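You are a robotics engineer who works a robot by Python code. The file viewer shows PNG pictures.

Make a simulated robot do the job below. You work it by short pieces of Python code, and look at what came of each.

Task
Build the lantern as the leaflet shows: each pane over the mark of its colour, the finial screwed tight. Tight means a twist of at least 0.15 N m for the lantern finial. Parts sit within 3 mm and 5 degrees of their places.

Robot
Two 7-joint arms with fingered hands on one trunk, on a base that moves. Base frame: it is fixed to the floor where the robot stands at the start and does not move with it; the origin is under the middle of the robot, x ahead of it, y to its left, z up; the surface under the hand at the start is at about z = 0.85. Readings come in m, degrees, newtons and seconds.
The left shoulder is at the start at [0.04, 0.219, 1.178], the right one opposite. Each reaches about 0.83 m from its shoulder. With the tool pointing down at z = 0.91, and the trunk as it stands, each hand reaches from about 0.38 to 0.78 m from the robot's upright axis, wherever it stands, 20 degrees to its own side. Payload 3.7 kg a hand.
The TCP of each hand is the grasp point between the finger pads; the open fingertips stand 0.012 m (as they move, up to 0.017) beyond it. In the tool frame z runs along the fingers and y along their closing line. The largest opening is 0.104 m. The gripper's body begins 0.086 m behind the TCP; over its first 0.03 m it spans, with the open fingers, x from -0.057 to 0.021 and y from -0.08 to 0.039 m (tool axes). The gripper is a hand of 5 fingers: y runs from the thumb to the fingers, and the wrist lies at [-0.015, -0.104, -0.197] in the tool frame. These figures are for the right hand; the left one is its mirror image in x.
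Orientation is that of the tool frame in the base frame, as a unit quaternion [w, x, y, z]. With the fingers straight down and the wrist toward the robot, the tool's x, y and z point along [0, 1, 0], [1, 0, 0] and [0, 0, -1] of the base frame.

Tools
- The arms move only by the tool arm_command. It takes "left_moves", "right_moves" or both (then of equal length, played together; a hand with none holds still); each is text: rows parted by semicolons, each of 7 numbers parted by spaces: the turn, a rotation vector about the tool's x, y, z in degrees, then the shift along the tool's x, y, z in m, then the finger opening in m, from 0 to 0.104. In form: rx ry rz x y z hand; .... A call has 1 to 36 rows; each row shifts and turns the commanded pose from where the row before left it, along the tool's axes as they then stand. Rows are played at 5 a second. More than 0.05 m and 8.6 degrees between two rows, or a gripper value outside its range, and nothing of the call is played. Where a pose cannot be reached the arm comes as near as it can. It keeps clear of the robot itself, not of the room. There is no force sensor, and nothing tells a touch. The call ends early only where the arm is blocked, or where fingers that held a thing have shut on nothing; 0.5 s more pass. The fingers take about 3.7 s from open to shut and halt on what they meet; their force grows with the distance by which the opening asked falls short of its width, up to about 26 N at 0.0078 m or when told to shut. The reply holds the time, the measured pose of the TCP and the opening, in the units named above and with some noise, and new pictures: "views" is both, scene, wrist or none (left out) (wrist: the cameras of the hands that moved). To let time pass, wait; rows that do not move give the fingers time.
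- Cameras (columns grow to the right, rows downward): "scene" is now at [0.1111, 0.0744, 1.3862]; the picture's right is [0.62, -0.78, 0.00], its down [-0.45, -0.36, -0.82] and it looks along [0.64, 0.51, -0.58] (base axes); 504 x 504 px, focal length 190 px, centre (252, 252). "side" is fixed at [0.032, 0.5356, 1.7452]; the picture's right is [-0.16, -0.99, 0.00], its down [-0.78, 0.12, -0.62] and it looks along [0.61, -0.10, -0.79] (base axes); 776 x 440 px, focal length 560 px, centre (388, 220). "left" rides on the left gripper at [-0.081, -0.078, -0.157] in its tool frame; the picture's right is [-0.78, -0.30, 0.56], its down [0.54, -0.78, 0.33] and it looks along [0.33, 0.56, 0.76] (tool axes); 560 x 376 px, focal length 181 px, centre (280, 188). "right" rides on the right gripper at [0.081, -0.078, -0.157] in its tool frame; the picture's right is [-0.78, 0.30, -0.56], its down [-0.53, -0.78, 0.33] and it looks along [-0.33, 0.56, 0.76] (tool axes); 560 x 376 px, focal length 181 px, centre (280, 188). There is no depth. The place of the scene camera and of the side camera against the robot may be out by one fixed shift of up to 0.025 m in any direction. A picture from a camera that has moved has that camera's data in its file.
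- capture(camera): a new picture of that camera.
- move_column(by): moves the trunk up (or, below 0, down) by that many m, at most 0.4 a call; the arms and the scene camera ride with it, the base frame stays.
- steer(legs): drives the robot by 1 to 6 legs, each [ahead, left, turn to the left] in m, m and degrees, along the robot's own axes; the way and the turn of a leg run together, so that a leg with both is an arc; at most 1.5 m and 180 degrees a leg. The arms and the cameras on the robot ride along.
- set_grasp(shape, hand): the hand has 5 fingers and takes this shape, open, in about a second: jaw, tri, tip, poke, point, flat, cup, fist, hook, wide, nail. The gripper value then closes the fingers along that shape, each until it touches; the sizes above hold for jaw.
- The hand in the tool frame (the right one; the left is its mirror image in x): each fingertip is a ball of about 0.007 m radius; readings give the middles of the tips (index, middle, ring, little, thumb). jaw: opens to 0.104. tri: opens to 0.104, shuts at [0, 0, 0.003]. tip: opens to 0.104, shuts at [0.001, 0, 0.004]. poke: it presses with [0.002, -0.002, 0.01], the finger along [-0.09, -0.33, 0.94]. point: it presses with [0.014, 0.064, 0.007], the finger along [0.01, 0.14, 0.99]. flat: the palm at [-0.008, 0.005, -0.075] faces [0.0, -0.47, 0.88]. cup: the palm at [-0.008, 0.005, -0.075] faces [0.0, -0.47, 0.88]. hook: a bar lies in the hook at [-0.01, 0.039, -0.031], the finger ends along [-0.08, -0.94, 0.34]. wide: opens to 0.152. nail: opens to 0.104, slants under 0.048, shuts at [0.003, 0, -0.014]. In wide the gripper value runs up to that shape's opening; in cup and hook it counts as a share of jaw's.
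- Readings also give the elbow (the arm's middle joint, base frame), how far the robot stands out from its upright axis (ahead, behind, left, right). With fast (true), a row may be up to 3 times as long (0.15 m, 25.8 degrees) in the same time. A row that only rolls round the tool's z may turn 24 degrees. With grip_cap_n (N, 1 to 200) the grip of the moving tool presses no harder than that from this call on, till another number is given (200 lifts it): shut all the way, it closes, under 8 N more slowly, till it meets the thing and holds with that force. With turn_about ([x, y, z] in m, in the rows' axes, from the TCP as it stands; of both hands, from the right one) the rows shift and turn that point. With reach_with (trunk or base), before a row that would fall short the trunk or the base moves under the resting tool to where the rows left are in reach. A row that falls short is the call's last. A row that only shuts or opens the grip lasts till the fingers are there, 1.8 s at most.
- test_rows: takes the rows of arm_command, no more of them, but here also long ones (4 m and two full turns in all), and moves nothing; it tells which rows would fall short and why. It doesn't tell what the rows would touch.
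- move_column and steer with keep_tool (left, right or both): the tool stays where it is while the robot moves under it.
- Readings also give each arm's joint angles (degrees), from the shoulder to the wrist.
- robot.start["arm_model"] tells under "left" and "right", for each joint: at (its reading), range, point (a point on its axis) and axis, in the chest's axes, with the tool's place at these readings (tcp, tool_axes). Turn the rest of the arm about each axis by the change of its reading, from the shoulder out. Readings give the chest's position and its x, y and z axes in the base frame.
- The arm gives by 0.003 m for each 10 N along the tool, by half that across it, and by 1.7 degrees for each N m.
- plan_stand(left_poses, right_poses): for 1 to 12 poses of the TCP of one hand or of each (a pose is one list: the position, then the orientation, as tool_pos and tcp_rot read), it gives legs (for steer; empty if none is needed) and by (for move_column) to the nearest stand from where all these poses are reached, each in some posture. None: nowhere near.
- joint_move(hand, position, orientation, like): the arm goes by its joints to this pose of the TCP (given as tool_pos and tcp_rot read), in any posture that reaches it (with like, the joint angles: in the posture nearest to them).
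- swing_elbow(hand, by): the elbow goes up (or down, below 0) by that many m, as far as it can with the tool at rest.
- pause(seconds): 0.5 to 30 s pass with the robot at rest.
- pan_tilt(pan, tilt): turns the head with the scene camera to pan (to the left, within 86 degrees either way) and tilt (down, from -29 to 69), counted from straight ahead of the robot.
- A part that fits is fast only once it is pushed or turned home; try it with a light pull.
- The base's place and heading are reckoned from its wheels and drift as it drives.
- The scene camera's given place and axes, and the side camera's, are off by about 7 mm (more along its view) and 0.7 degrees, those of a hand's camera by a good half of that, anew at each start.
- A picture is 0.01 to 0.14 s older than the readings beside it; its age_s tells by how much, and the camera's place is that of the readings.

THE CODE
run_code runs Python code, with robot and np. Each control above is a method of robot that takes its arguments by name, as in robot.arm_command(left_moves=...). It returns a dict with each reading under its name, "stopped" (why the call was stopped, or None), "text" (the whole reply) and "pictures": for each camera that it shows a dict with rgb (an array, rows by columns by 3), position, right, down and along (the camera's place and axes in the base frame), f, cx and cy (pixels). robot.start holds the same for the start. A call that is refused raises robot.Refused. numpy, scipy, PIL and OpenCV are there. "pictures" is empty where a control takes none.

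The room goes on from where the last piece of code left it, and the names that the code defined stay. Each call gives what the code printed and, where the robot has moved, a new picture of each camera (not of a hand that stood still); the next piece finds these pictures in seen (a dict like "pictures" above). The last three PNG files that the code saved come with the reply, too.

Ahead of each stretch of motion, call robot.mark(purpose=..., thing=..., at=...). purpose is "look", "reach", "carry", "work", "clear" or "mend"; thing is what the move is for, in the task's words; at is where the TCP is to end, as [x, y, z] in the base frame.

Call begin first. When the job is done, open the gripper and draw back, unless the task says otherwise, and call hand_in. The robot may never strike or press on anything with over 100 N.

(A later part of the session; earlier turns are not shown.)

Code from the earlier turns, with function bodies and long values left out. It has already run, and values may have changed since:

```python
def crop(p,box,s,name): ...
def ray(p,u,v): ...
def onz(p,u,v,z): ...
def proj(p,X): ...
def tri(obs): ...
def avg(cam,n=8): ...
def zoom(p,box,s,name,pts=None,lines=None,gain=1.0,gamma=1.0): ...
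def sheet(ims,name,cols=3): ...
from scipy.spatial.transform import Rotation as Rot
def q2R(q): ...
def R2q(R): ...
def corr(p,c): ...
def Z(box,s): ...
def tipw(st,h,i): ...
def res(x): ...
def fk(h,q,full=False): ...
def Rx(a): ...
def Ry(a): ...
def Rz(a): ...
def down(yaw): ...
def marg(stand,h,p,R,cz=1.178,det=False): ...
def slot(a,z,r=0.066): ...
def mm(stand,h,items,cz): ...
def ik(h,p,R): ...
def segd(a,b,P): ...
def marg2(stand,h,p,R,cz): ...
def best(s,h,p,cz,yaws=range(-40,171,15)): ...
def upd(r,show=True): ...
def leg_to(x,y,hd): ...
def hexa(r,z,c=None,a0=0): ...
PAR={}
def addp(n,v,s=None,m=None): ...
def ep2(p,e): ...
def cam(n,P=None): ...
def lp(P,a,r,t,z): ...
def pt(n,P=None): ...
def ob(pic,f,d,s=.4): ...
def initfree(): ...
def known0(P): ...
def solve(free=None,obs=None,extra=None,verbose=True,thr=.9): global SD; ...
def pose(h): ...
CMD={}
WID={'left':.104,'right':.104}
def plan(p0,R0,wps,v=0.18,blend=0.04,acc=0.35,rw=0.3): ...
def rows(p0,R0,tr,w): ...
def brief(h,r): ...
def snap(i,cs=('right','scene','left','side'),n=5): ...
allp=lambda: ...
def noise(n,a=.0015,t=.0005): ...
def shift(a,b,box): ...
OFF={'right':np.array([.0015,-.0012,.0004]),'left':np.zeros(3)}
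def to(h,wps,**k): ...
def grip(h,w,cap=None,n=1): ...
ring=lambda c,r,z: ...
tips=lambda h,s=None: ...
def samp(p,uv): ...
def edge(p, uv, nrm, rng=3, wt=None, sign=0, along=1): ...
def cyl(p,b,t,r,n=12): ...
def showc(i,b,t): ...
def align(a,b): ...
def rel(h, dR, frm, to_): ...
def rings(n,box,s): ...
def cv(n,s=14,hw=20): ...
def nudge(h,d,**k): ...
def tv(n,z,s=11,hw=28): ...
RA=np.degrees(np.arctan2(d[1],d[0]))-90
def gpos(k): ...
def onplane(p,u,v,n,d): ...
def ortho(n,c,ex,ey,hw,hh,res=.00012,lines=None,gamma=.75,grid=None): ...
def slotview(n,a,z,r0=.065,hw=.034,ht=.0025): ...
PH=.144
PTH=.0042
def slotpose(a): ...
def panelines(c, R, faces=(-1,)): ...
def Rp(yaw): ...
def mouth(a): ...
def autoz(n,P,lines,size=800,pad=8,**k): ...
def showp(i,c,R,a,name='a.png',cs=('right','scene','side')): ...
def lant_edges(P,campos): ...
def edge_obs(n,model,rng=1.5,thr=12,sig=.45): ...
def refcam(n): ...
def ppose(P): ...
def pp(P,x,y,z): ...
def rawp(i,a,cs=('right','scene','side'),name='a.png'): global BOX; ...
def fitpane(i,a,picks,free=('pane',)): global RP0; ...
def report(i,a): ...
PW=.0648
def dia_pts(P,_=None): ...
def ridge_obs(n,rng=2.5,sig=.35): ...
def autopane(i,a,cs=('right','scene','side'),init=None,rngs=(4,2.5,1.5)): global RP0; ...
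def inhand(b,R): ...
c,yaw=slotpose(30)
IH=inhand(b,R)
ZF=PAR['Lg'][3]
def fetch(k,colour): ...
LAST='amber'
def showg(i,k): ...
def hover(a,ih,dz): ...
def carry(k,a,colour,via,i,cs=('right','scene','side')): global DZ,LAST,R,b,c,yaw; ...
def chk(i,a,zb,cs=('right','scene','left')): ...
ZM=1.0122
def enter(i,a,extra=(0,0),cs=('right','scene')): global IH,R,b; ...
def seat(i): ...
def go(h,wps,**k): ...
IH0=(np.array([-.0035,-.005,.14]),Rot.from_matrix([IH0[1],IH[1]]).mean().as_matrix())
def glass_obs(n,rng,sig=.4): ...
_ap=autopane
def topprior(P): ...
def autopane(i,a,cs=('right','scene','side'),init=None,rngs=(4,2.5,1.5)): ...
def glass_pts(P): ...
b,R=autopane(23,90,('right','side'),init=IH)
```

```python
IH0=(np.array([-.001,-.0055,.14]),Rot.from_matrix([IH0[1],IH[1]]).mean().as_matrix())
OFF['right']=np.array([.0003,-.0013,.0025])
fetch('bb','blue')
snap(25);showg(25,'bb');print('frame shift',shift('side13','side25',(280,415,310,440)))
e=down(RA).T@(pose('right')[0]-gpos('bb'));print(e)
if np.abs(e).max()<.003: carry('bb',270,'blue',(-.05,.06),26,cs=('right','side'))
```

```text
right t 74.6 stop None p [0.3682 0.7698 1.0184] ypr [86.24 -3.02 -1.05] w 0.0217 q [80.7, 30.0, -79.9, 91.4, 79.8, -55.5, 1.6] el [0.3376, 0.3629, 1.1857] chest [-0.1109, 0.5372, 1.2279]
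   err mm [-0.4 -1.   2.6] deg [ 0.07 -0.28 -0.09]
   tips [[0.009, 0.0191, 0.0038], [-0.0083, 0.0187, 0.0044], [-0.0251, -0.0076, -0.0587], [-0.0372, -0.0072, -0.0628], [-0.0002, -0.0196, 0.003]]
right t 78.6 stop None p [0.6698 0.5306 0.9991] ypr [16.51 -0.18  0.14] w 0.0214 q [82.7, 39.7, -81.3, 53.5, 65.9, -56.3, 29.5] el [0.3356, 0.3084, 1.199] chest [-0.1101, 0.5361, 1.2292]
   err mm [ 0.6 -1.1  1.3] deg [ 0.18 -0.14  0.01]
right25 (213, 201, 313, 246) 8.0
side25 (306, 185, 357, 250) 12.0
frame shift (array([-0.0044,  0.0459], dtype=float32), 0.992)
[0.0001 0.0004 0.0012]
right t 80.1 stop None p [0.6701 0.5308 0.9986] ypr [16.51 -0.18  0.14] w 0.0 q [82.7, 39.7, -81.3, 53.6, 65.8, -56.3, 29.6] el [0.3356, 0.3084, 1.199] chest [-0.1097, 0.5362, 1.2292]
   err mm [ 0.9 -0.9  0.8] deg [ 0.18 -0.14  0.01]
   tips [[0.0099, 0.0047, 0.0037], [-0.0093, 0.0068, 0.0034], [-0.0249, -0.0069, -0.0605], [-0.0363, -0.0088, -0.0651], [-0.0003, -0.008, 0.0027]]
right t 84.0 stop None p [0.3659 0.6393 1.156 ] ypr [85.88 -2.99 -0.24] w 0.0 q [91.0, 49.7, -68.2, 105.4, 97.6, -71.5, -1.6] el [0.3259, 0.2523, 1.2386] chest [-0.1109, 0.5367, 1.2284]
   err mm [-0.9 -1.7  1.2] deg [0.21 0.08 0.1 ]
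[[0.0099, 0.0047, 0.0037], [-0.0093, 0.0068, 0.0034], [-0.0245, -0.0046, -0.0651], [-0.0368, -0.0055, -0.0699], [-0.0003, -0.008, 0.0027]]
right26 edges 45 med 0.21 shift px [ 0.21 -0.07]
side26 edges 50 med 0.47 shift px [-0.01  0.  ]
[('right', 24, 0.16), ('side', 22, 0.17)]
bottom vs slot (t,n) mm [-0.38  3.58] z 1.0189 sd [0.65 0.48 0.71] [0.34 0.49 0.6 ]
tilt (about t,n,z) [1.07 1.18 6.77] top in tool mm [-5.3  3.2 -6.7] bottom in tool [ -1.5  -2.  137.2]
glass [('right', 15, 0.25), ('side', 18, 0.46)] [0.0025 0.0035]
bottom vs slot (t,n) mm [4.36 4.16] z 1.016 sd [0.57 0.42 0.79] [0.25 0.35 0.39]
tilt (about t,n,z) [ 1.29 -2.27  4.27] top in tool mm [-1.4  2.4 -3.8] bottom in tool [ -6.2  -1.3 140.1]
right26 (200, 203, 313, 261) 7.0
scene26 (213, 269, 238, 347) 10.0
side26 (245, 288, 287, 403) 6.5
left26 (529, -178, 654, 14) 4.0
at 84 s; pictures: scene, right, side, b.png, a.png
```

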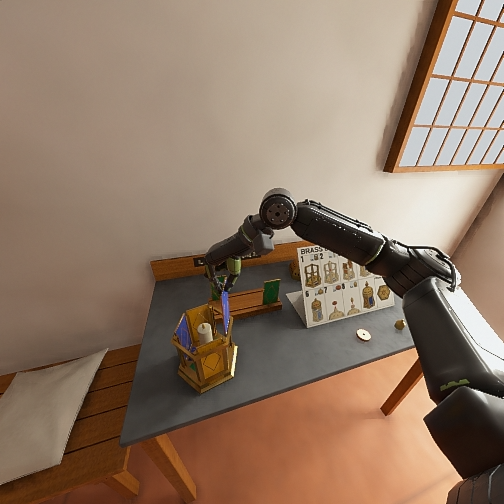

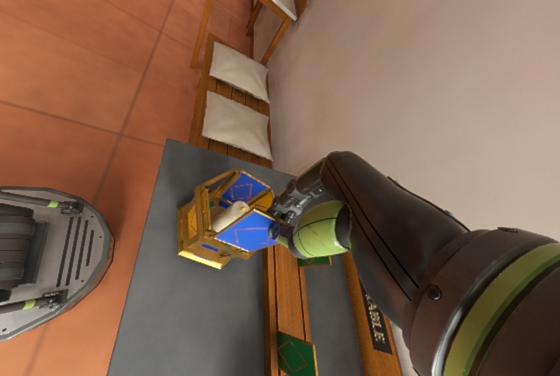

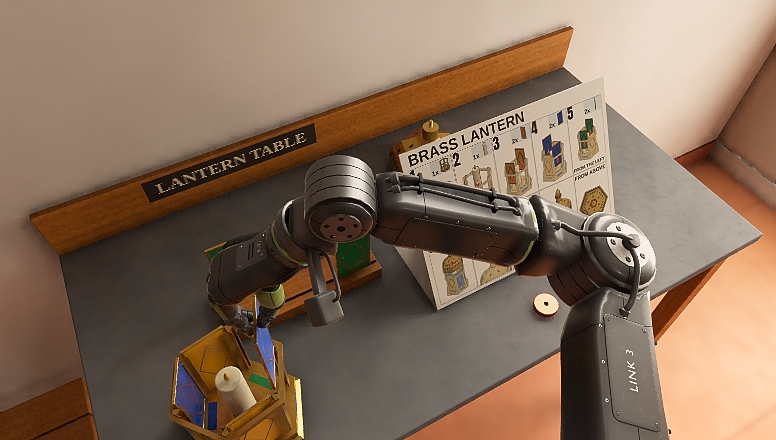

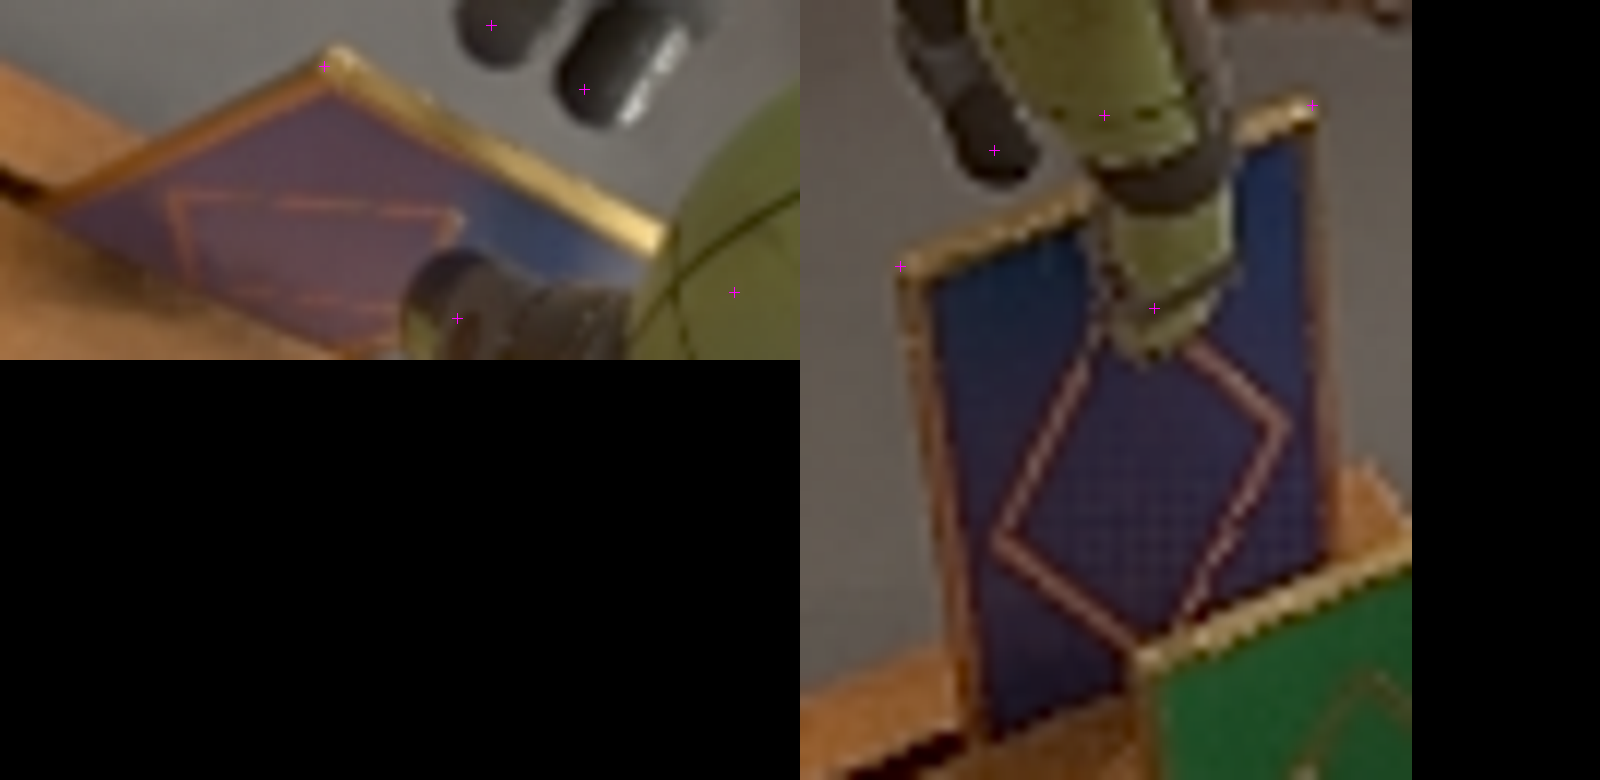

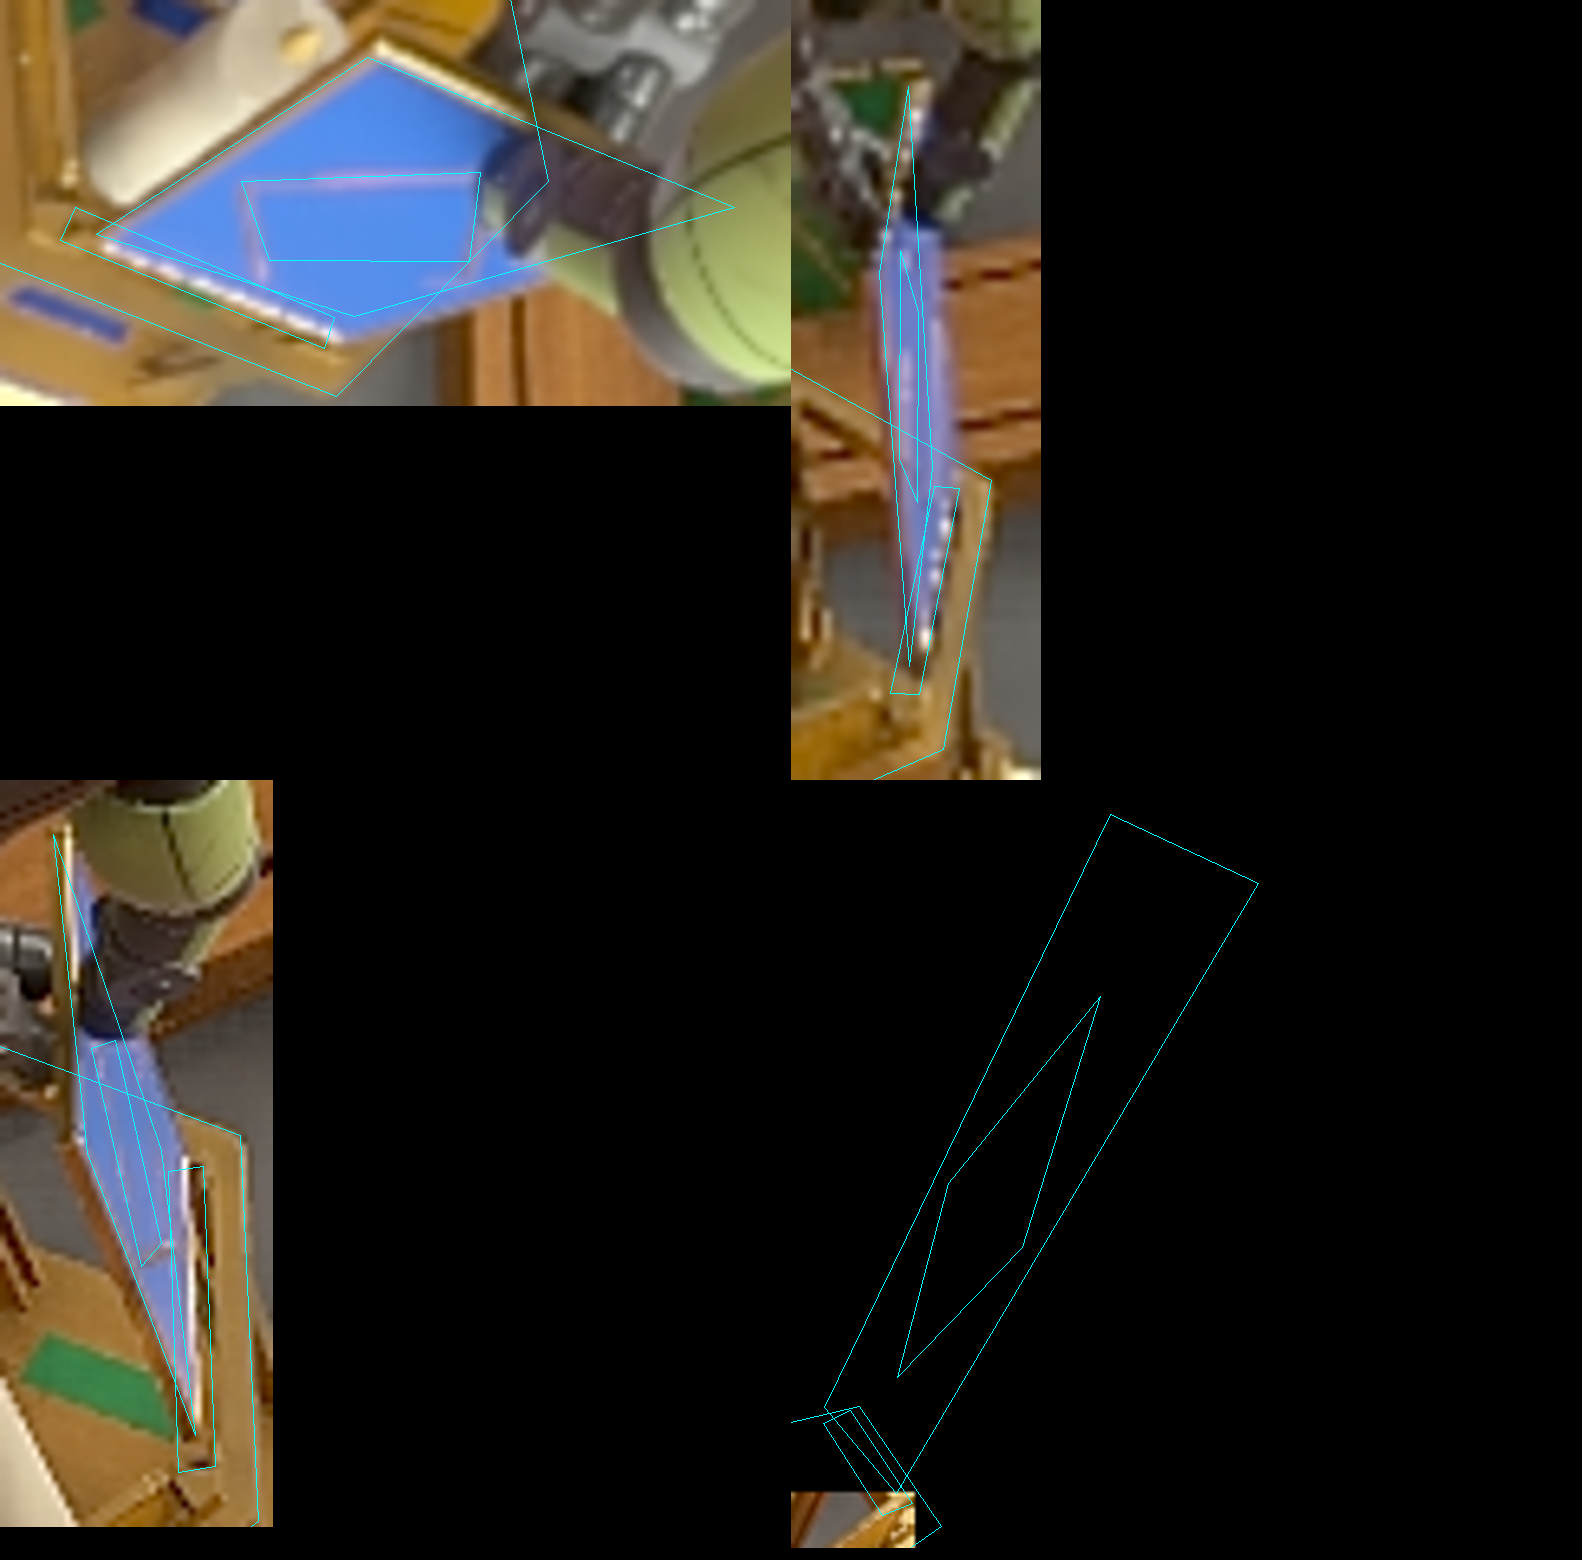

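```python
BOX=dict(right=Z((200,203),7),side=lambda x,y:Z((245,288),6.5)(x,y-780),scene=lambda x,y:Z((213,269),10)(x-791,y))
refcam('scene26');PAR['n_side26']=PAR['n_side13'].copy()
b,R=fitpane(26,270,dict(right=dict(dL=(243,186),dB=(266,284),dR=(472,283),cBL=(93,246),cBR=(345,346),cTL=(379,32)),side=dict(cTL=(72,1142),cTR=(62,826),cBL=(200,1428),cBR=(188,1158)),scene=dict(cBL=(927,657),cBR=(960,468))))
keep=PAR['pane'].copy()
autopane(26,270,('right',),rngs=(1.5,));PAR['pane']=keep
showp(26,b,R,270);chk(26,270,b[2],('right','scene','side'))
```

```text
scene26 edges 32 med 0.34 shift px [0.13 0.09]
cost 17.231520128430386 30
  big right26 cBR [ 1.  -0.5]
  big side26 cTL [-0.6  1. ]
  big side26 cTR [-0.6 -0.2]
  big side26 cBL [0.7 0. ]
  big side26 cBR [ 0.2 -3. ]
  big scene26 cBL [-0.7  0.4]
  big scene26 cBR [-0.4 -0.7]
bottom vs slot (t,n) mm [ 4.36 -0.59] z 1.0194 sd [0.6  0.5  1.06] [0.32 0.31 0.61]
tilt (about t,n,z) [ 0.17 -2.32  0.48] top in tool mm [-1.3  0.9 -7.3] bottom in tool [ -6.5  -5.8 136.5]
right26 edges 45 med 0.13 shift px [ 0.21 -0.08]
[('right', 27, 0.17)]
bottom vs slot (t,n) mm [ 2.82 -0.54] z 1.0185 sd [0.94 0.9  0.97] [0.59 0.72 0.97]
tilt (about t,n,z) [-0.51 -0.93  0.41] top in tool mm [-3.1  2.7 -6.3] bottom in tool [ -4.9  -5.9 137.4]
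glass [('right', 23, 0.11)] [0.0025 0.0035]
bottom vs slot (t,n) mm [ 3.41 -0.92] z 1.0198 sd [0.53 0.53 1.06] [0.31 0.27 0.4 ]
tilt (about t,n,z) [-0.16 -1.76 -0.5 ] top in tool mm [-1.7  1.5 -7.6] bottom in tool [ -5.5  -6.2 136.1]
right26 (200, 201, 315, 261) 6.5
scene26 (213, 268, 239, 347) 10.0
side26 (247, 286, 286, 403) 6.5
at 84 s; pictures: a.png, b.png
```

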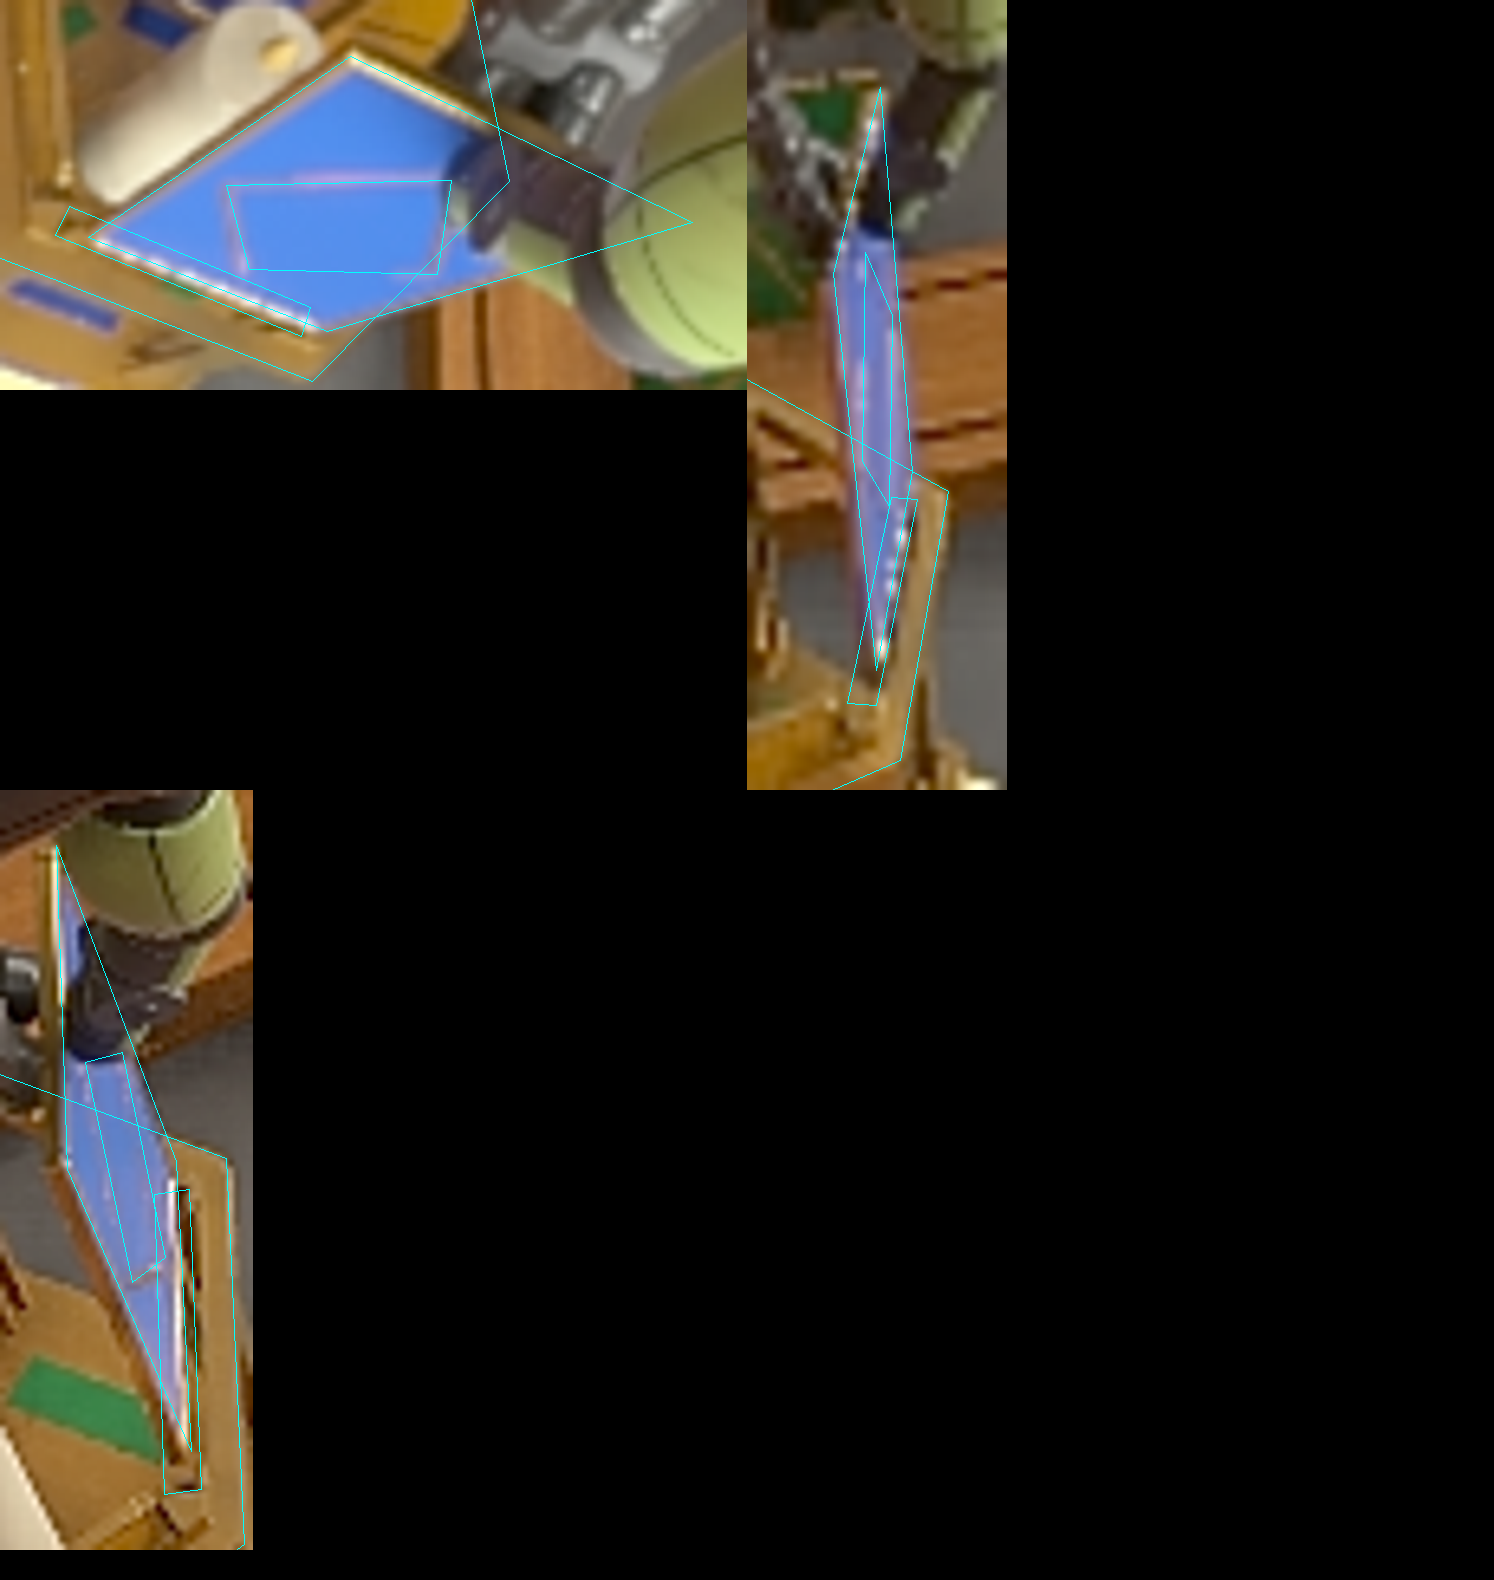

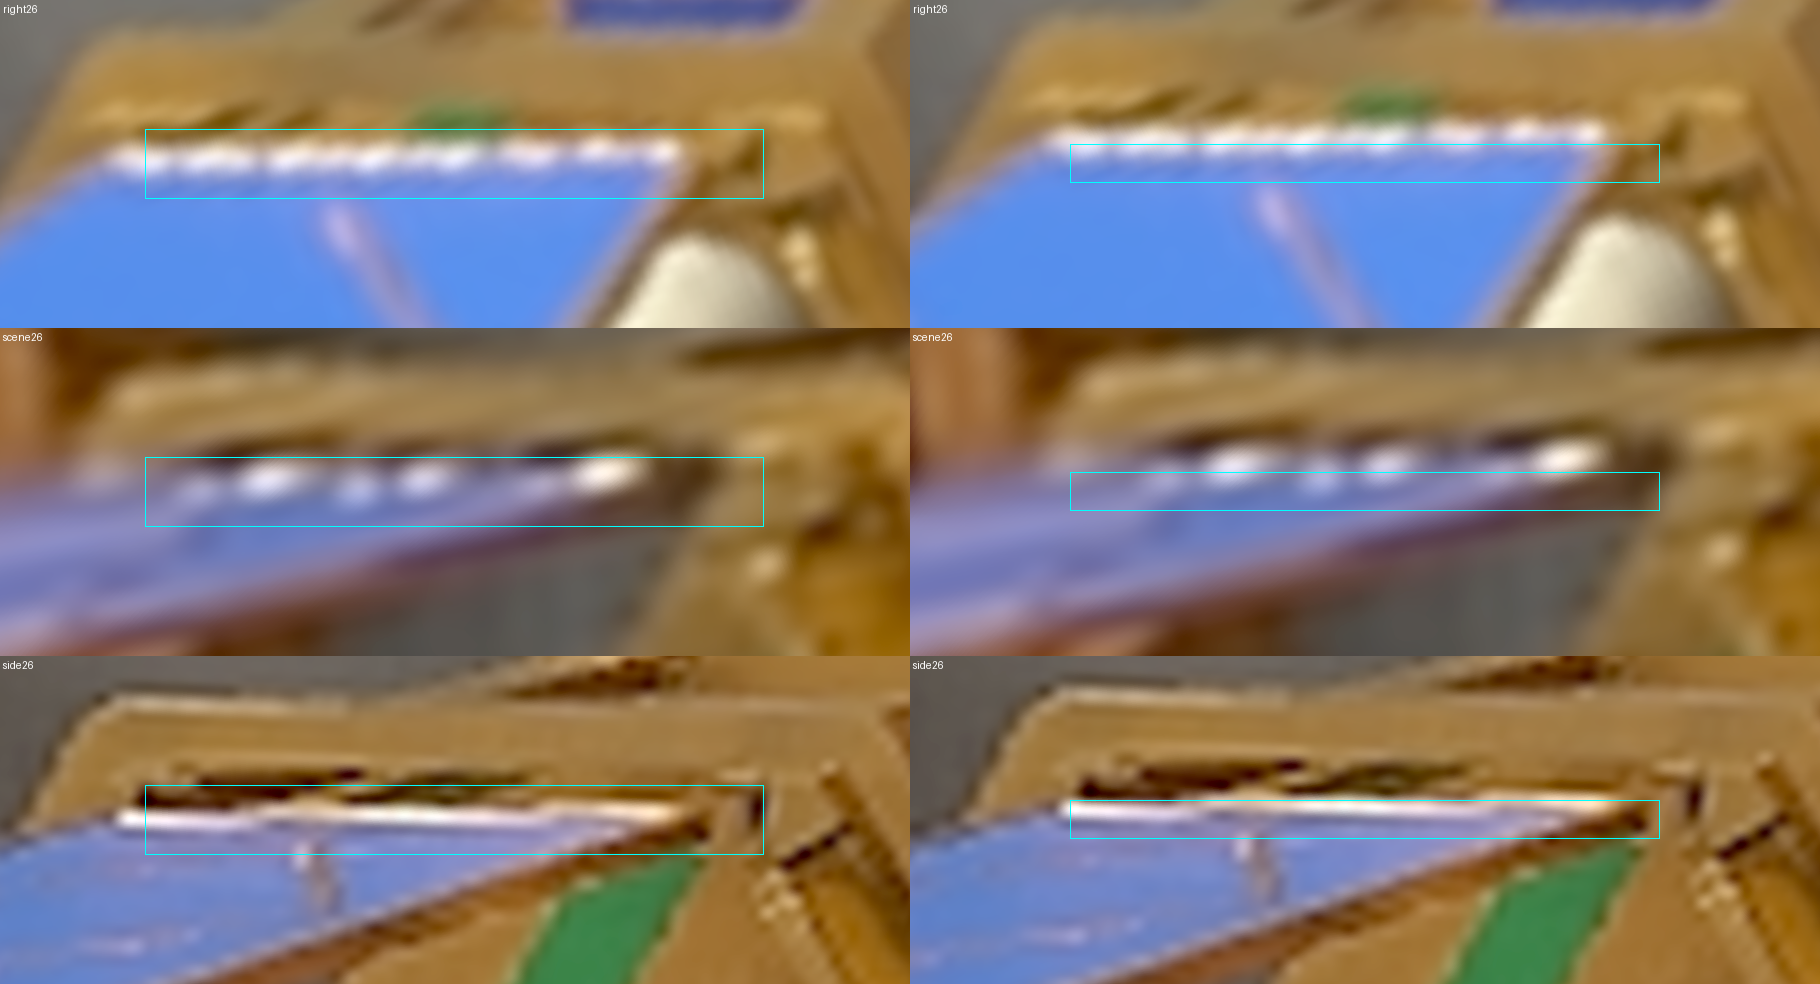

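```python
if enter(27,270,(.0007,.0002),cs=('right',)): seat(28)
```

```text
right t 86.5 stop None p [0.3669 0.6402 1.1352] ypr [85.16 -2.58  1.26] w 0.0 q [88.3, 50.2, -68.8, 105.6, 96.8, -69.8, -1.6] el [0.3241, 0.2509, 1.2309] chest [-0.1109, 0.5368, 1.2285]
   err mm [-0.6 -1.9  1.4] deg [ 0.04 -0.26 -0.17]
right27 edges 43 med 0.16 shift px [0.16 0.17]
[('right', 31, 0.13)]
bottom vs slot (t,n) mm [-1.13 -0.06] z 0.9985 sd [0.67 0.65 0.96] [0.5  0.55 0.73]
tilt (about t,n,z) [ 0.05  0.82 -0.15] top in tool mm [-2.5  0.9 -7.3] bottom in tool [ -3.6  -5.6 136.6]
glass [('right', 21, 0.09)] [0.0025 0.0035]
bottom vs slot (t,n) mm [-0.28 -0.03] z 0.9985 sd [0.47 0.47 0.78] [0.28 0.27 0.38]
tilt (about t,n,z) [ 0.28  0.05 -1.  ] top in tool mm [-1.4  0.3 -7.3] bottom in tool [ -4.4  -5.5 136.6]
right27 (205, 200, 315, 260) 7.0
scene27 (213, 275, 238, 350) 10.5
side27 (251, 294, 287, 405) 7.0
right t 89.2 stop None p [0.3682 0.6422 1.018 ] ypr [85.16 -2.94  0.93] w 0.0 q [75.6, 52.2, -74.8, 108.2, 86.4, -56.5, -4.0] el [0.3157, 0.2406, 1.1779] chest [-0.1117, 0.5373, 1.2277]
   err mm [ 0.6 -0.4  4.2] deg [ 0.37 -0.61 -0.18]
bottom z by hand 0.8806689377291397 frame shift (array([0.02  , 0.0363], dtype=float32), 0.992)
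at 89 s; pictures: scene, right, side, a.png
```

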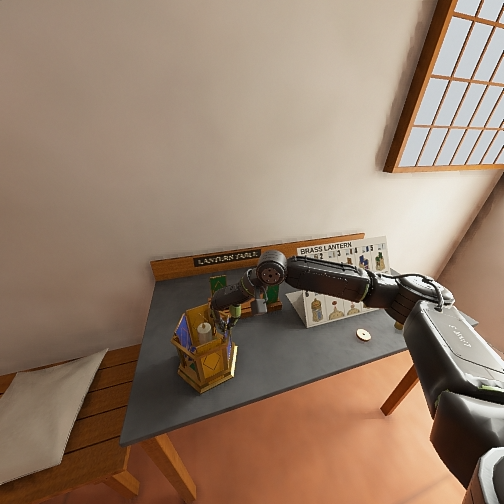

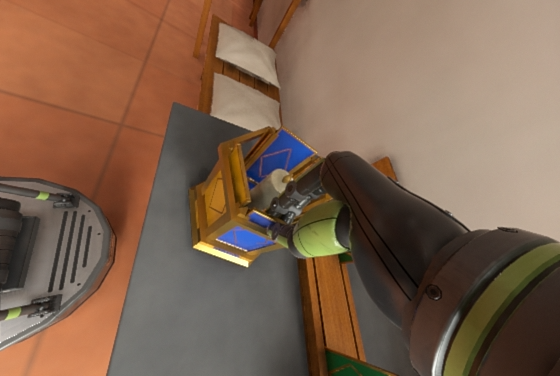

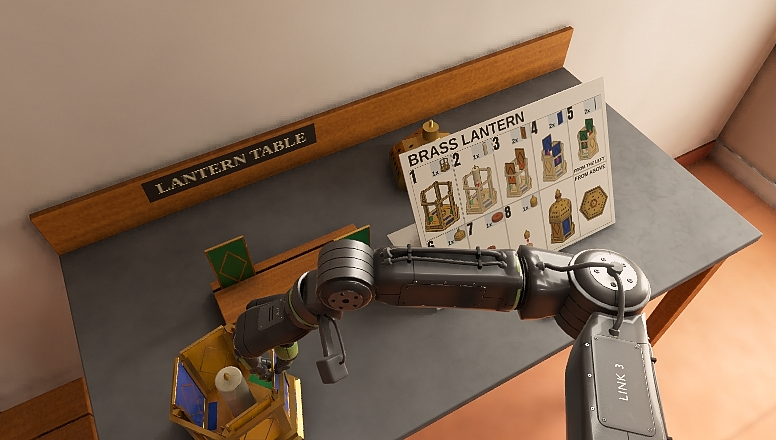

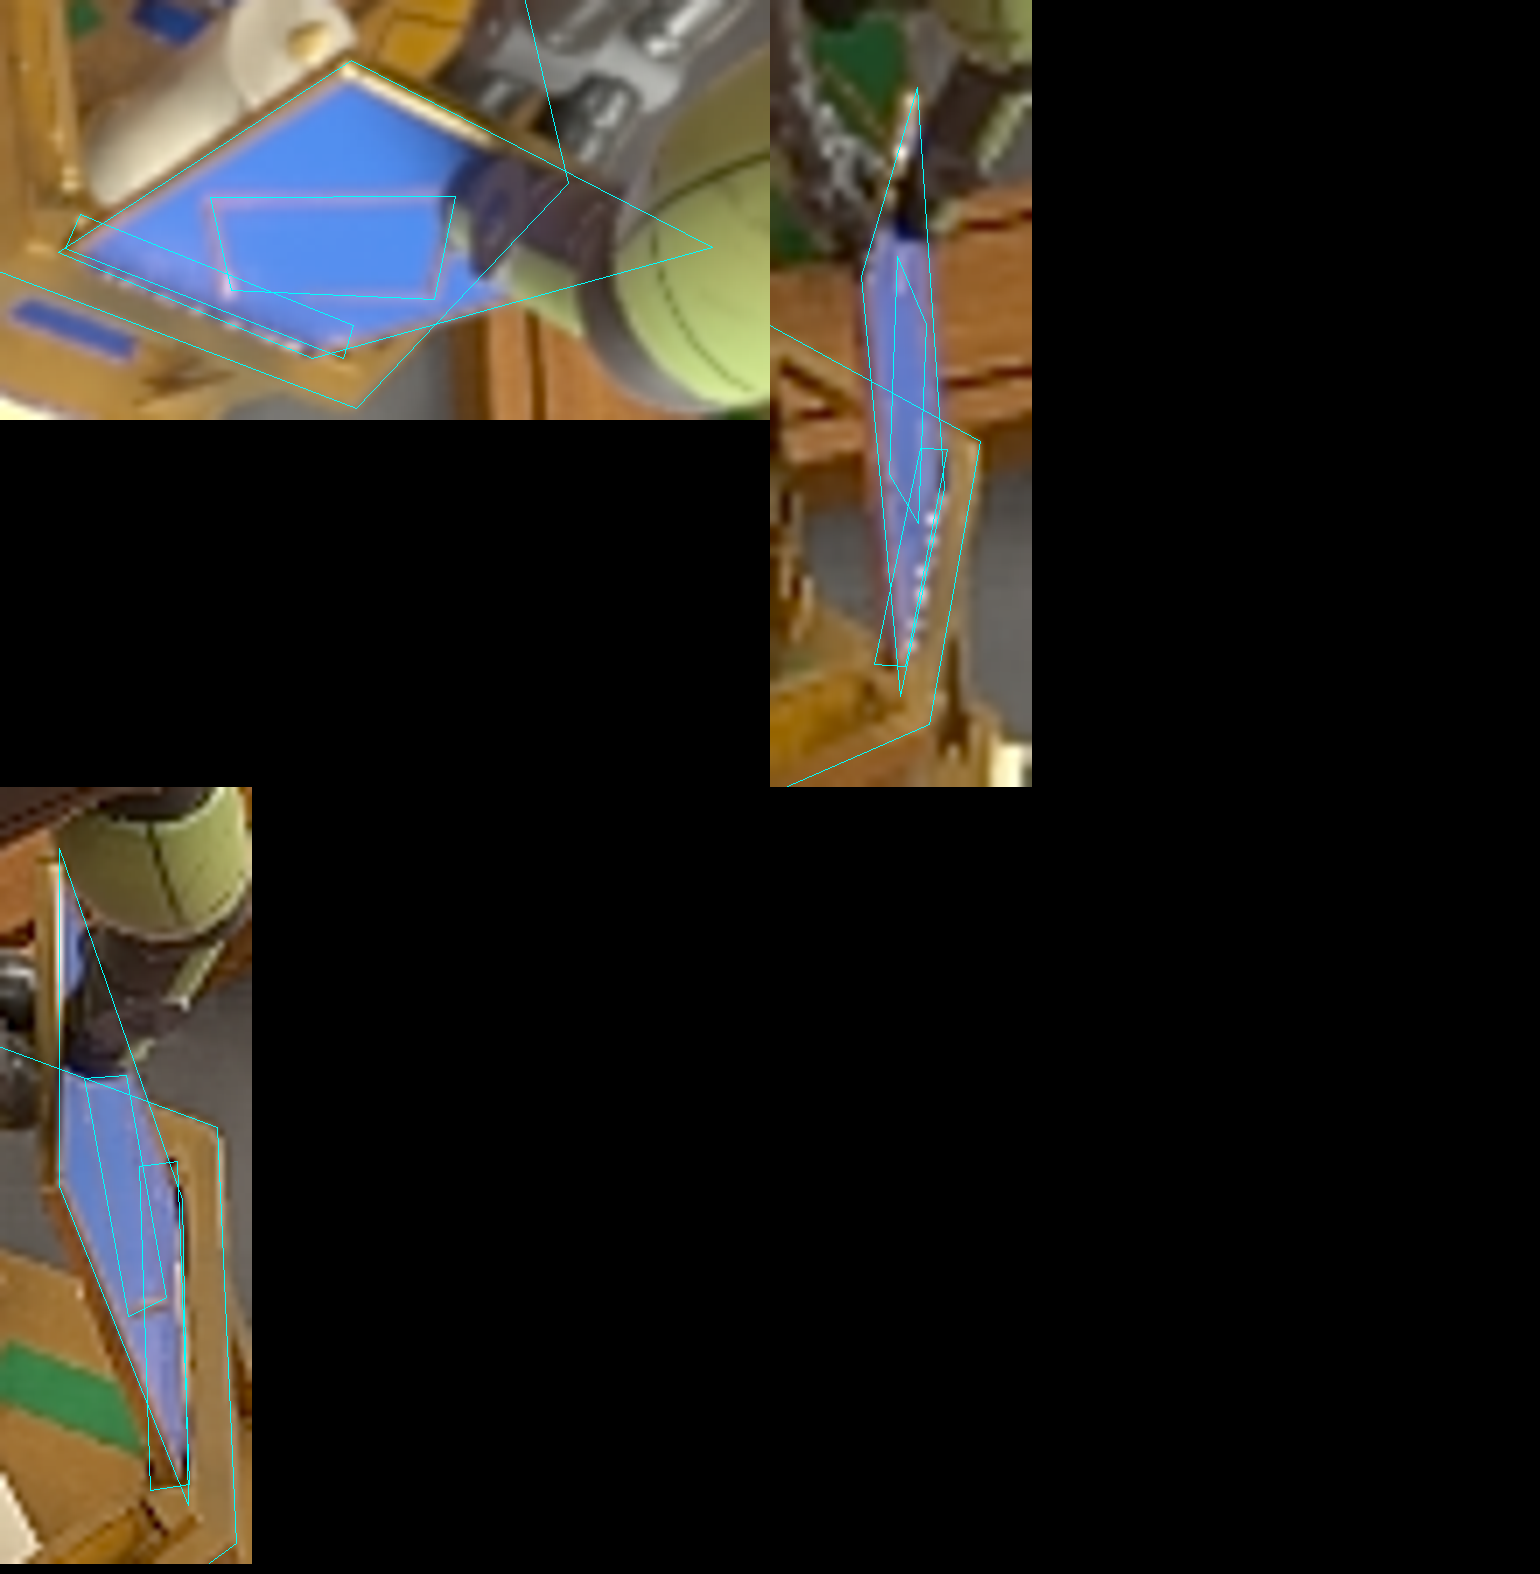

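```python
IH0=(np.array([-.003,-.0055,.139]),Rot.from_matrix([IH0[1],IH0[1],IH[1]]).mean().as_matrix())
def testpath(h,wps,show=True):
    p0,R0=CMD.get(h) or pose(h);t=robot.test_rows(**{h+'_moves':rows(p0,R0,[(np.array(p,float),R) for p,R in wps],WID[h])})
    if show: print(t['text'].split('\n'+h+' fingertips')[0])
    return 'every row is in reach' in t['text']
for k,a in (('fg',330),('fg',150),('bg',330),('bg',150)):
    g=gpos(k);hp,hR=hover(a,IH0,.008)
    testpath('right',[(g,down(16.5)),(g+[-.02,0,.185],down(10)),([hp[0],hp[1],1.18],hR),(hp,hR),(hp-[0,0,.14],hR)])
    print(marg((-.111,.537,27.2),'right',[hp[0],hp[1],1.18],hR,1.228,True),marg((-.111,.537,27.2),'right',hp-[0,0,.14],hR,1.228,True))
```

```text
every row is in reach
(np.float64(20.81925789345452), np.float64(135.0), array([ 131.,    8., -125.,   80.,  100.,  -94.,  118.])) (np.float64(23.9207016292695), np.float64(125.0), array([ 111.,   11., -123.,   86.,   83.,  -90.,  133.]))
every row is in reach
(np.float64(12.408601810532318), np.float64(135.0), array([ 130.,   -4., -114.,   80.,  106., -103.,  131.])) (np.float64(18.393318044459548), np.float64(125.0), array([ 111.,   -4., -117.,   87.,   91.,  -97.,  146.]))
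every row is in reach
(np.float64(20.81925789345452), np.float64(135.0), array([ 131.,    8., -125.,   80.,  100.,  -94.,  118.])) (np.float64(23.9207016292695), np.float64(125.0), array([ 111.,   11., -123.,   86.,   83.,  -90.,  133.]))
every row is in reach
(np.float64(12.408601810532318), np.float64(135.0), array([ 130.,   -4., -114.,   80.,  106., -103.,  131.])) (np.float64(18.393318044459548), np.float64(125.0), array([ 111.,   -4., -117.,   87.,   91.,  -97.,  146.]))
at 89 s; pictures: scene, side
```

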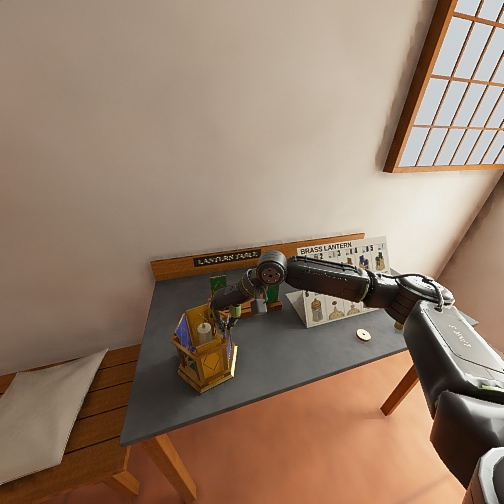

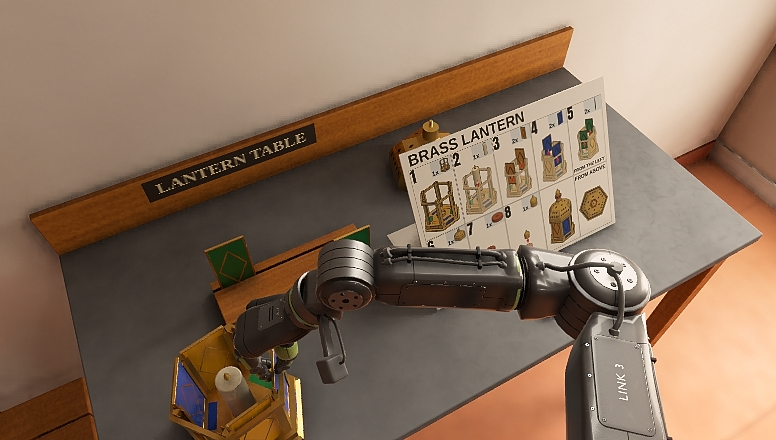

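```python
OFF['right']=np.array([.0003,-.0012,.0018])
fetch('fg','green')
snap(29);showg(29,'fg');print('frame shift',shift('side13','side29',(280,415,310,440)))
e=down(RA).T@(pose('right')[0]-gpos('fg'));print(e)
if np.abs(e).max()<.003:
    carry('fg',150,'green',(-.03,.04),30,cs=('right','scene'));chk(30,150,b[2],('right','scene','left'))
```

```text
right t 90.7 stop None p [0.3679 0.6427 1.0164] ypr [85.27 -2.58  1.37] w 0.0244 q [75.4, 52.1, -75.0, 108.2, 86.4, -56.4, -4.0] el [0.3149, 0.2421, 1.1787] chest [-0.1106, 0.5361, 1.2267]
   err mm [0.3 0.1 2.6] deg [ 0.05 -0.15 -0.05]
   tips [[0.0094, 0.0191, 0.004], [-0.0078, 0.0188, 0.0042], [-0.0251, -0.0069, -0.0559], [-0.035, -0.0073, -0.0621], [0.0004, -0.0208, 0.0039]]
right t 94.6 stop None p [0.5939 0.5046 0.9991] ypr [16.26 -0.18  0.14] w 0.0244 q [78.1, 54.4, -77.7, 83.1, 57.9, -63.4, 44.6] el [0.3121, 0.2314, 1.1888] chest [-0.1103, 0.5359, 1.2281]
   err mm [ 0.1 -1.3  0.6] deg [ 0.18 -0.14 -0.24]
right29 (213, 199, 313, 245) 8.0
side29 (326, 217, 378, 281) 12.5
frame shift (array([0.0186, 0.0607], dtype=float32), 0.991)
[-0.     -0.0003  0.0012]
right t 96.3 stop None p [0.594  0.5047 0.9989] ypr [16.26 -0.18  0.14] w 0.0015 q [78.1, 54.4, -77.7, 83.1, 57.9, -63.3, 44.6] el [0.3121, 0.2314, 1.1888] chest [-0.11, 0.5359, 1.2281]
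   err mm [ 0.2 -1.2  0.4] deg [ 0.18 -0.14 -0.24]
   tips [[0.008, 0.0055, 0.0038], [-0.0084, 0.005, 0.0041], [-0.0247, -0.0074, -0.06], [-0.0363, -0.0068, -0.0661], [0.0001, -0.0088, 0.0023]]
right t 100.2 stop None p [0.313  0.7433 1.1574] ypr [-34.32  -2.83   0.45] w 0.0015 q [124.4, -1.4, -109.9, 82.8, 99.4, -105.6, 134.6] el [0.2459, 0.5042, 1.4024] chest [-0.1106, 0.5381, 1.2284]
   err mm [-0.7  0.9  2.3] deg [-0.06 -0.06  0.06]
[[0.008, 0.0055, 0.0038], [-0.0085, 0.0051, 0.0025], [-0.0252, -0.0045, -0.0645], [-0.0374, -0.0062, -0.0715], [0.0001, -0.0088, 0.0023]]
right30 edges 40 med 0.13 shift px [ 0.11 -0.12]
scene30 edges 30 med 0.38 shift px [-0.38 -0.08]
[('right', 33, 0.09), ('scene', 21, 0.11)]
bottom vs slot (t,n) mm [-3.27 -3.66] z 1.0186 sd [0.42 0.55 0.42] [0.41 0.3  0.6 ]
tilt (about t,n,z) [-0.58  0.78 -3.2 ] top in tool mm [-2.2  0.8 -5.2] bottom in tool [ -1.4  -7.8 138.5]
glass [('right', 15, 0.22), ('scene', 3, 0.26)] [0.0025 0.0035]
bottom vs slot (t,n) mm [-2.9  -3.79] z 1.0186 sd [0.27 0.43 0.43] [0.29 0.19 0.42]
tilt (about t,n,z) [-0.61  0.52 -2.96] top in tool mm [-1.9  0.8 -5.1] bottom in tool [ -1.7  -7.9 138.6]
right30 (202, 199, 314, 262) 7.0
scene30 (154, 286, 204, 361) 10.5
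side30 (129, 359, 233, 443) 7.5
left30 (445, -81, 554, 57) 5.5
left30 edges 36 med 0.3 shift px [-0.53  1.21]
at 100 s; pictures: scene, right, side, a.png, b.png
```

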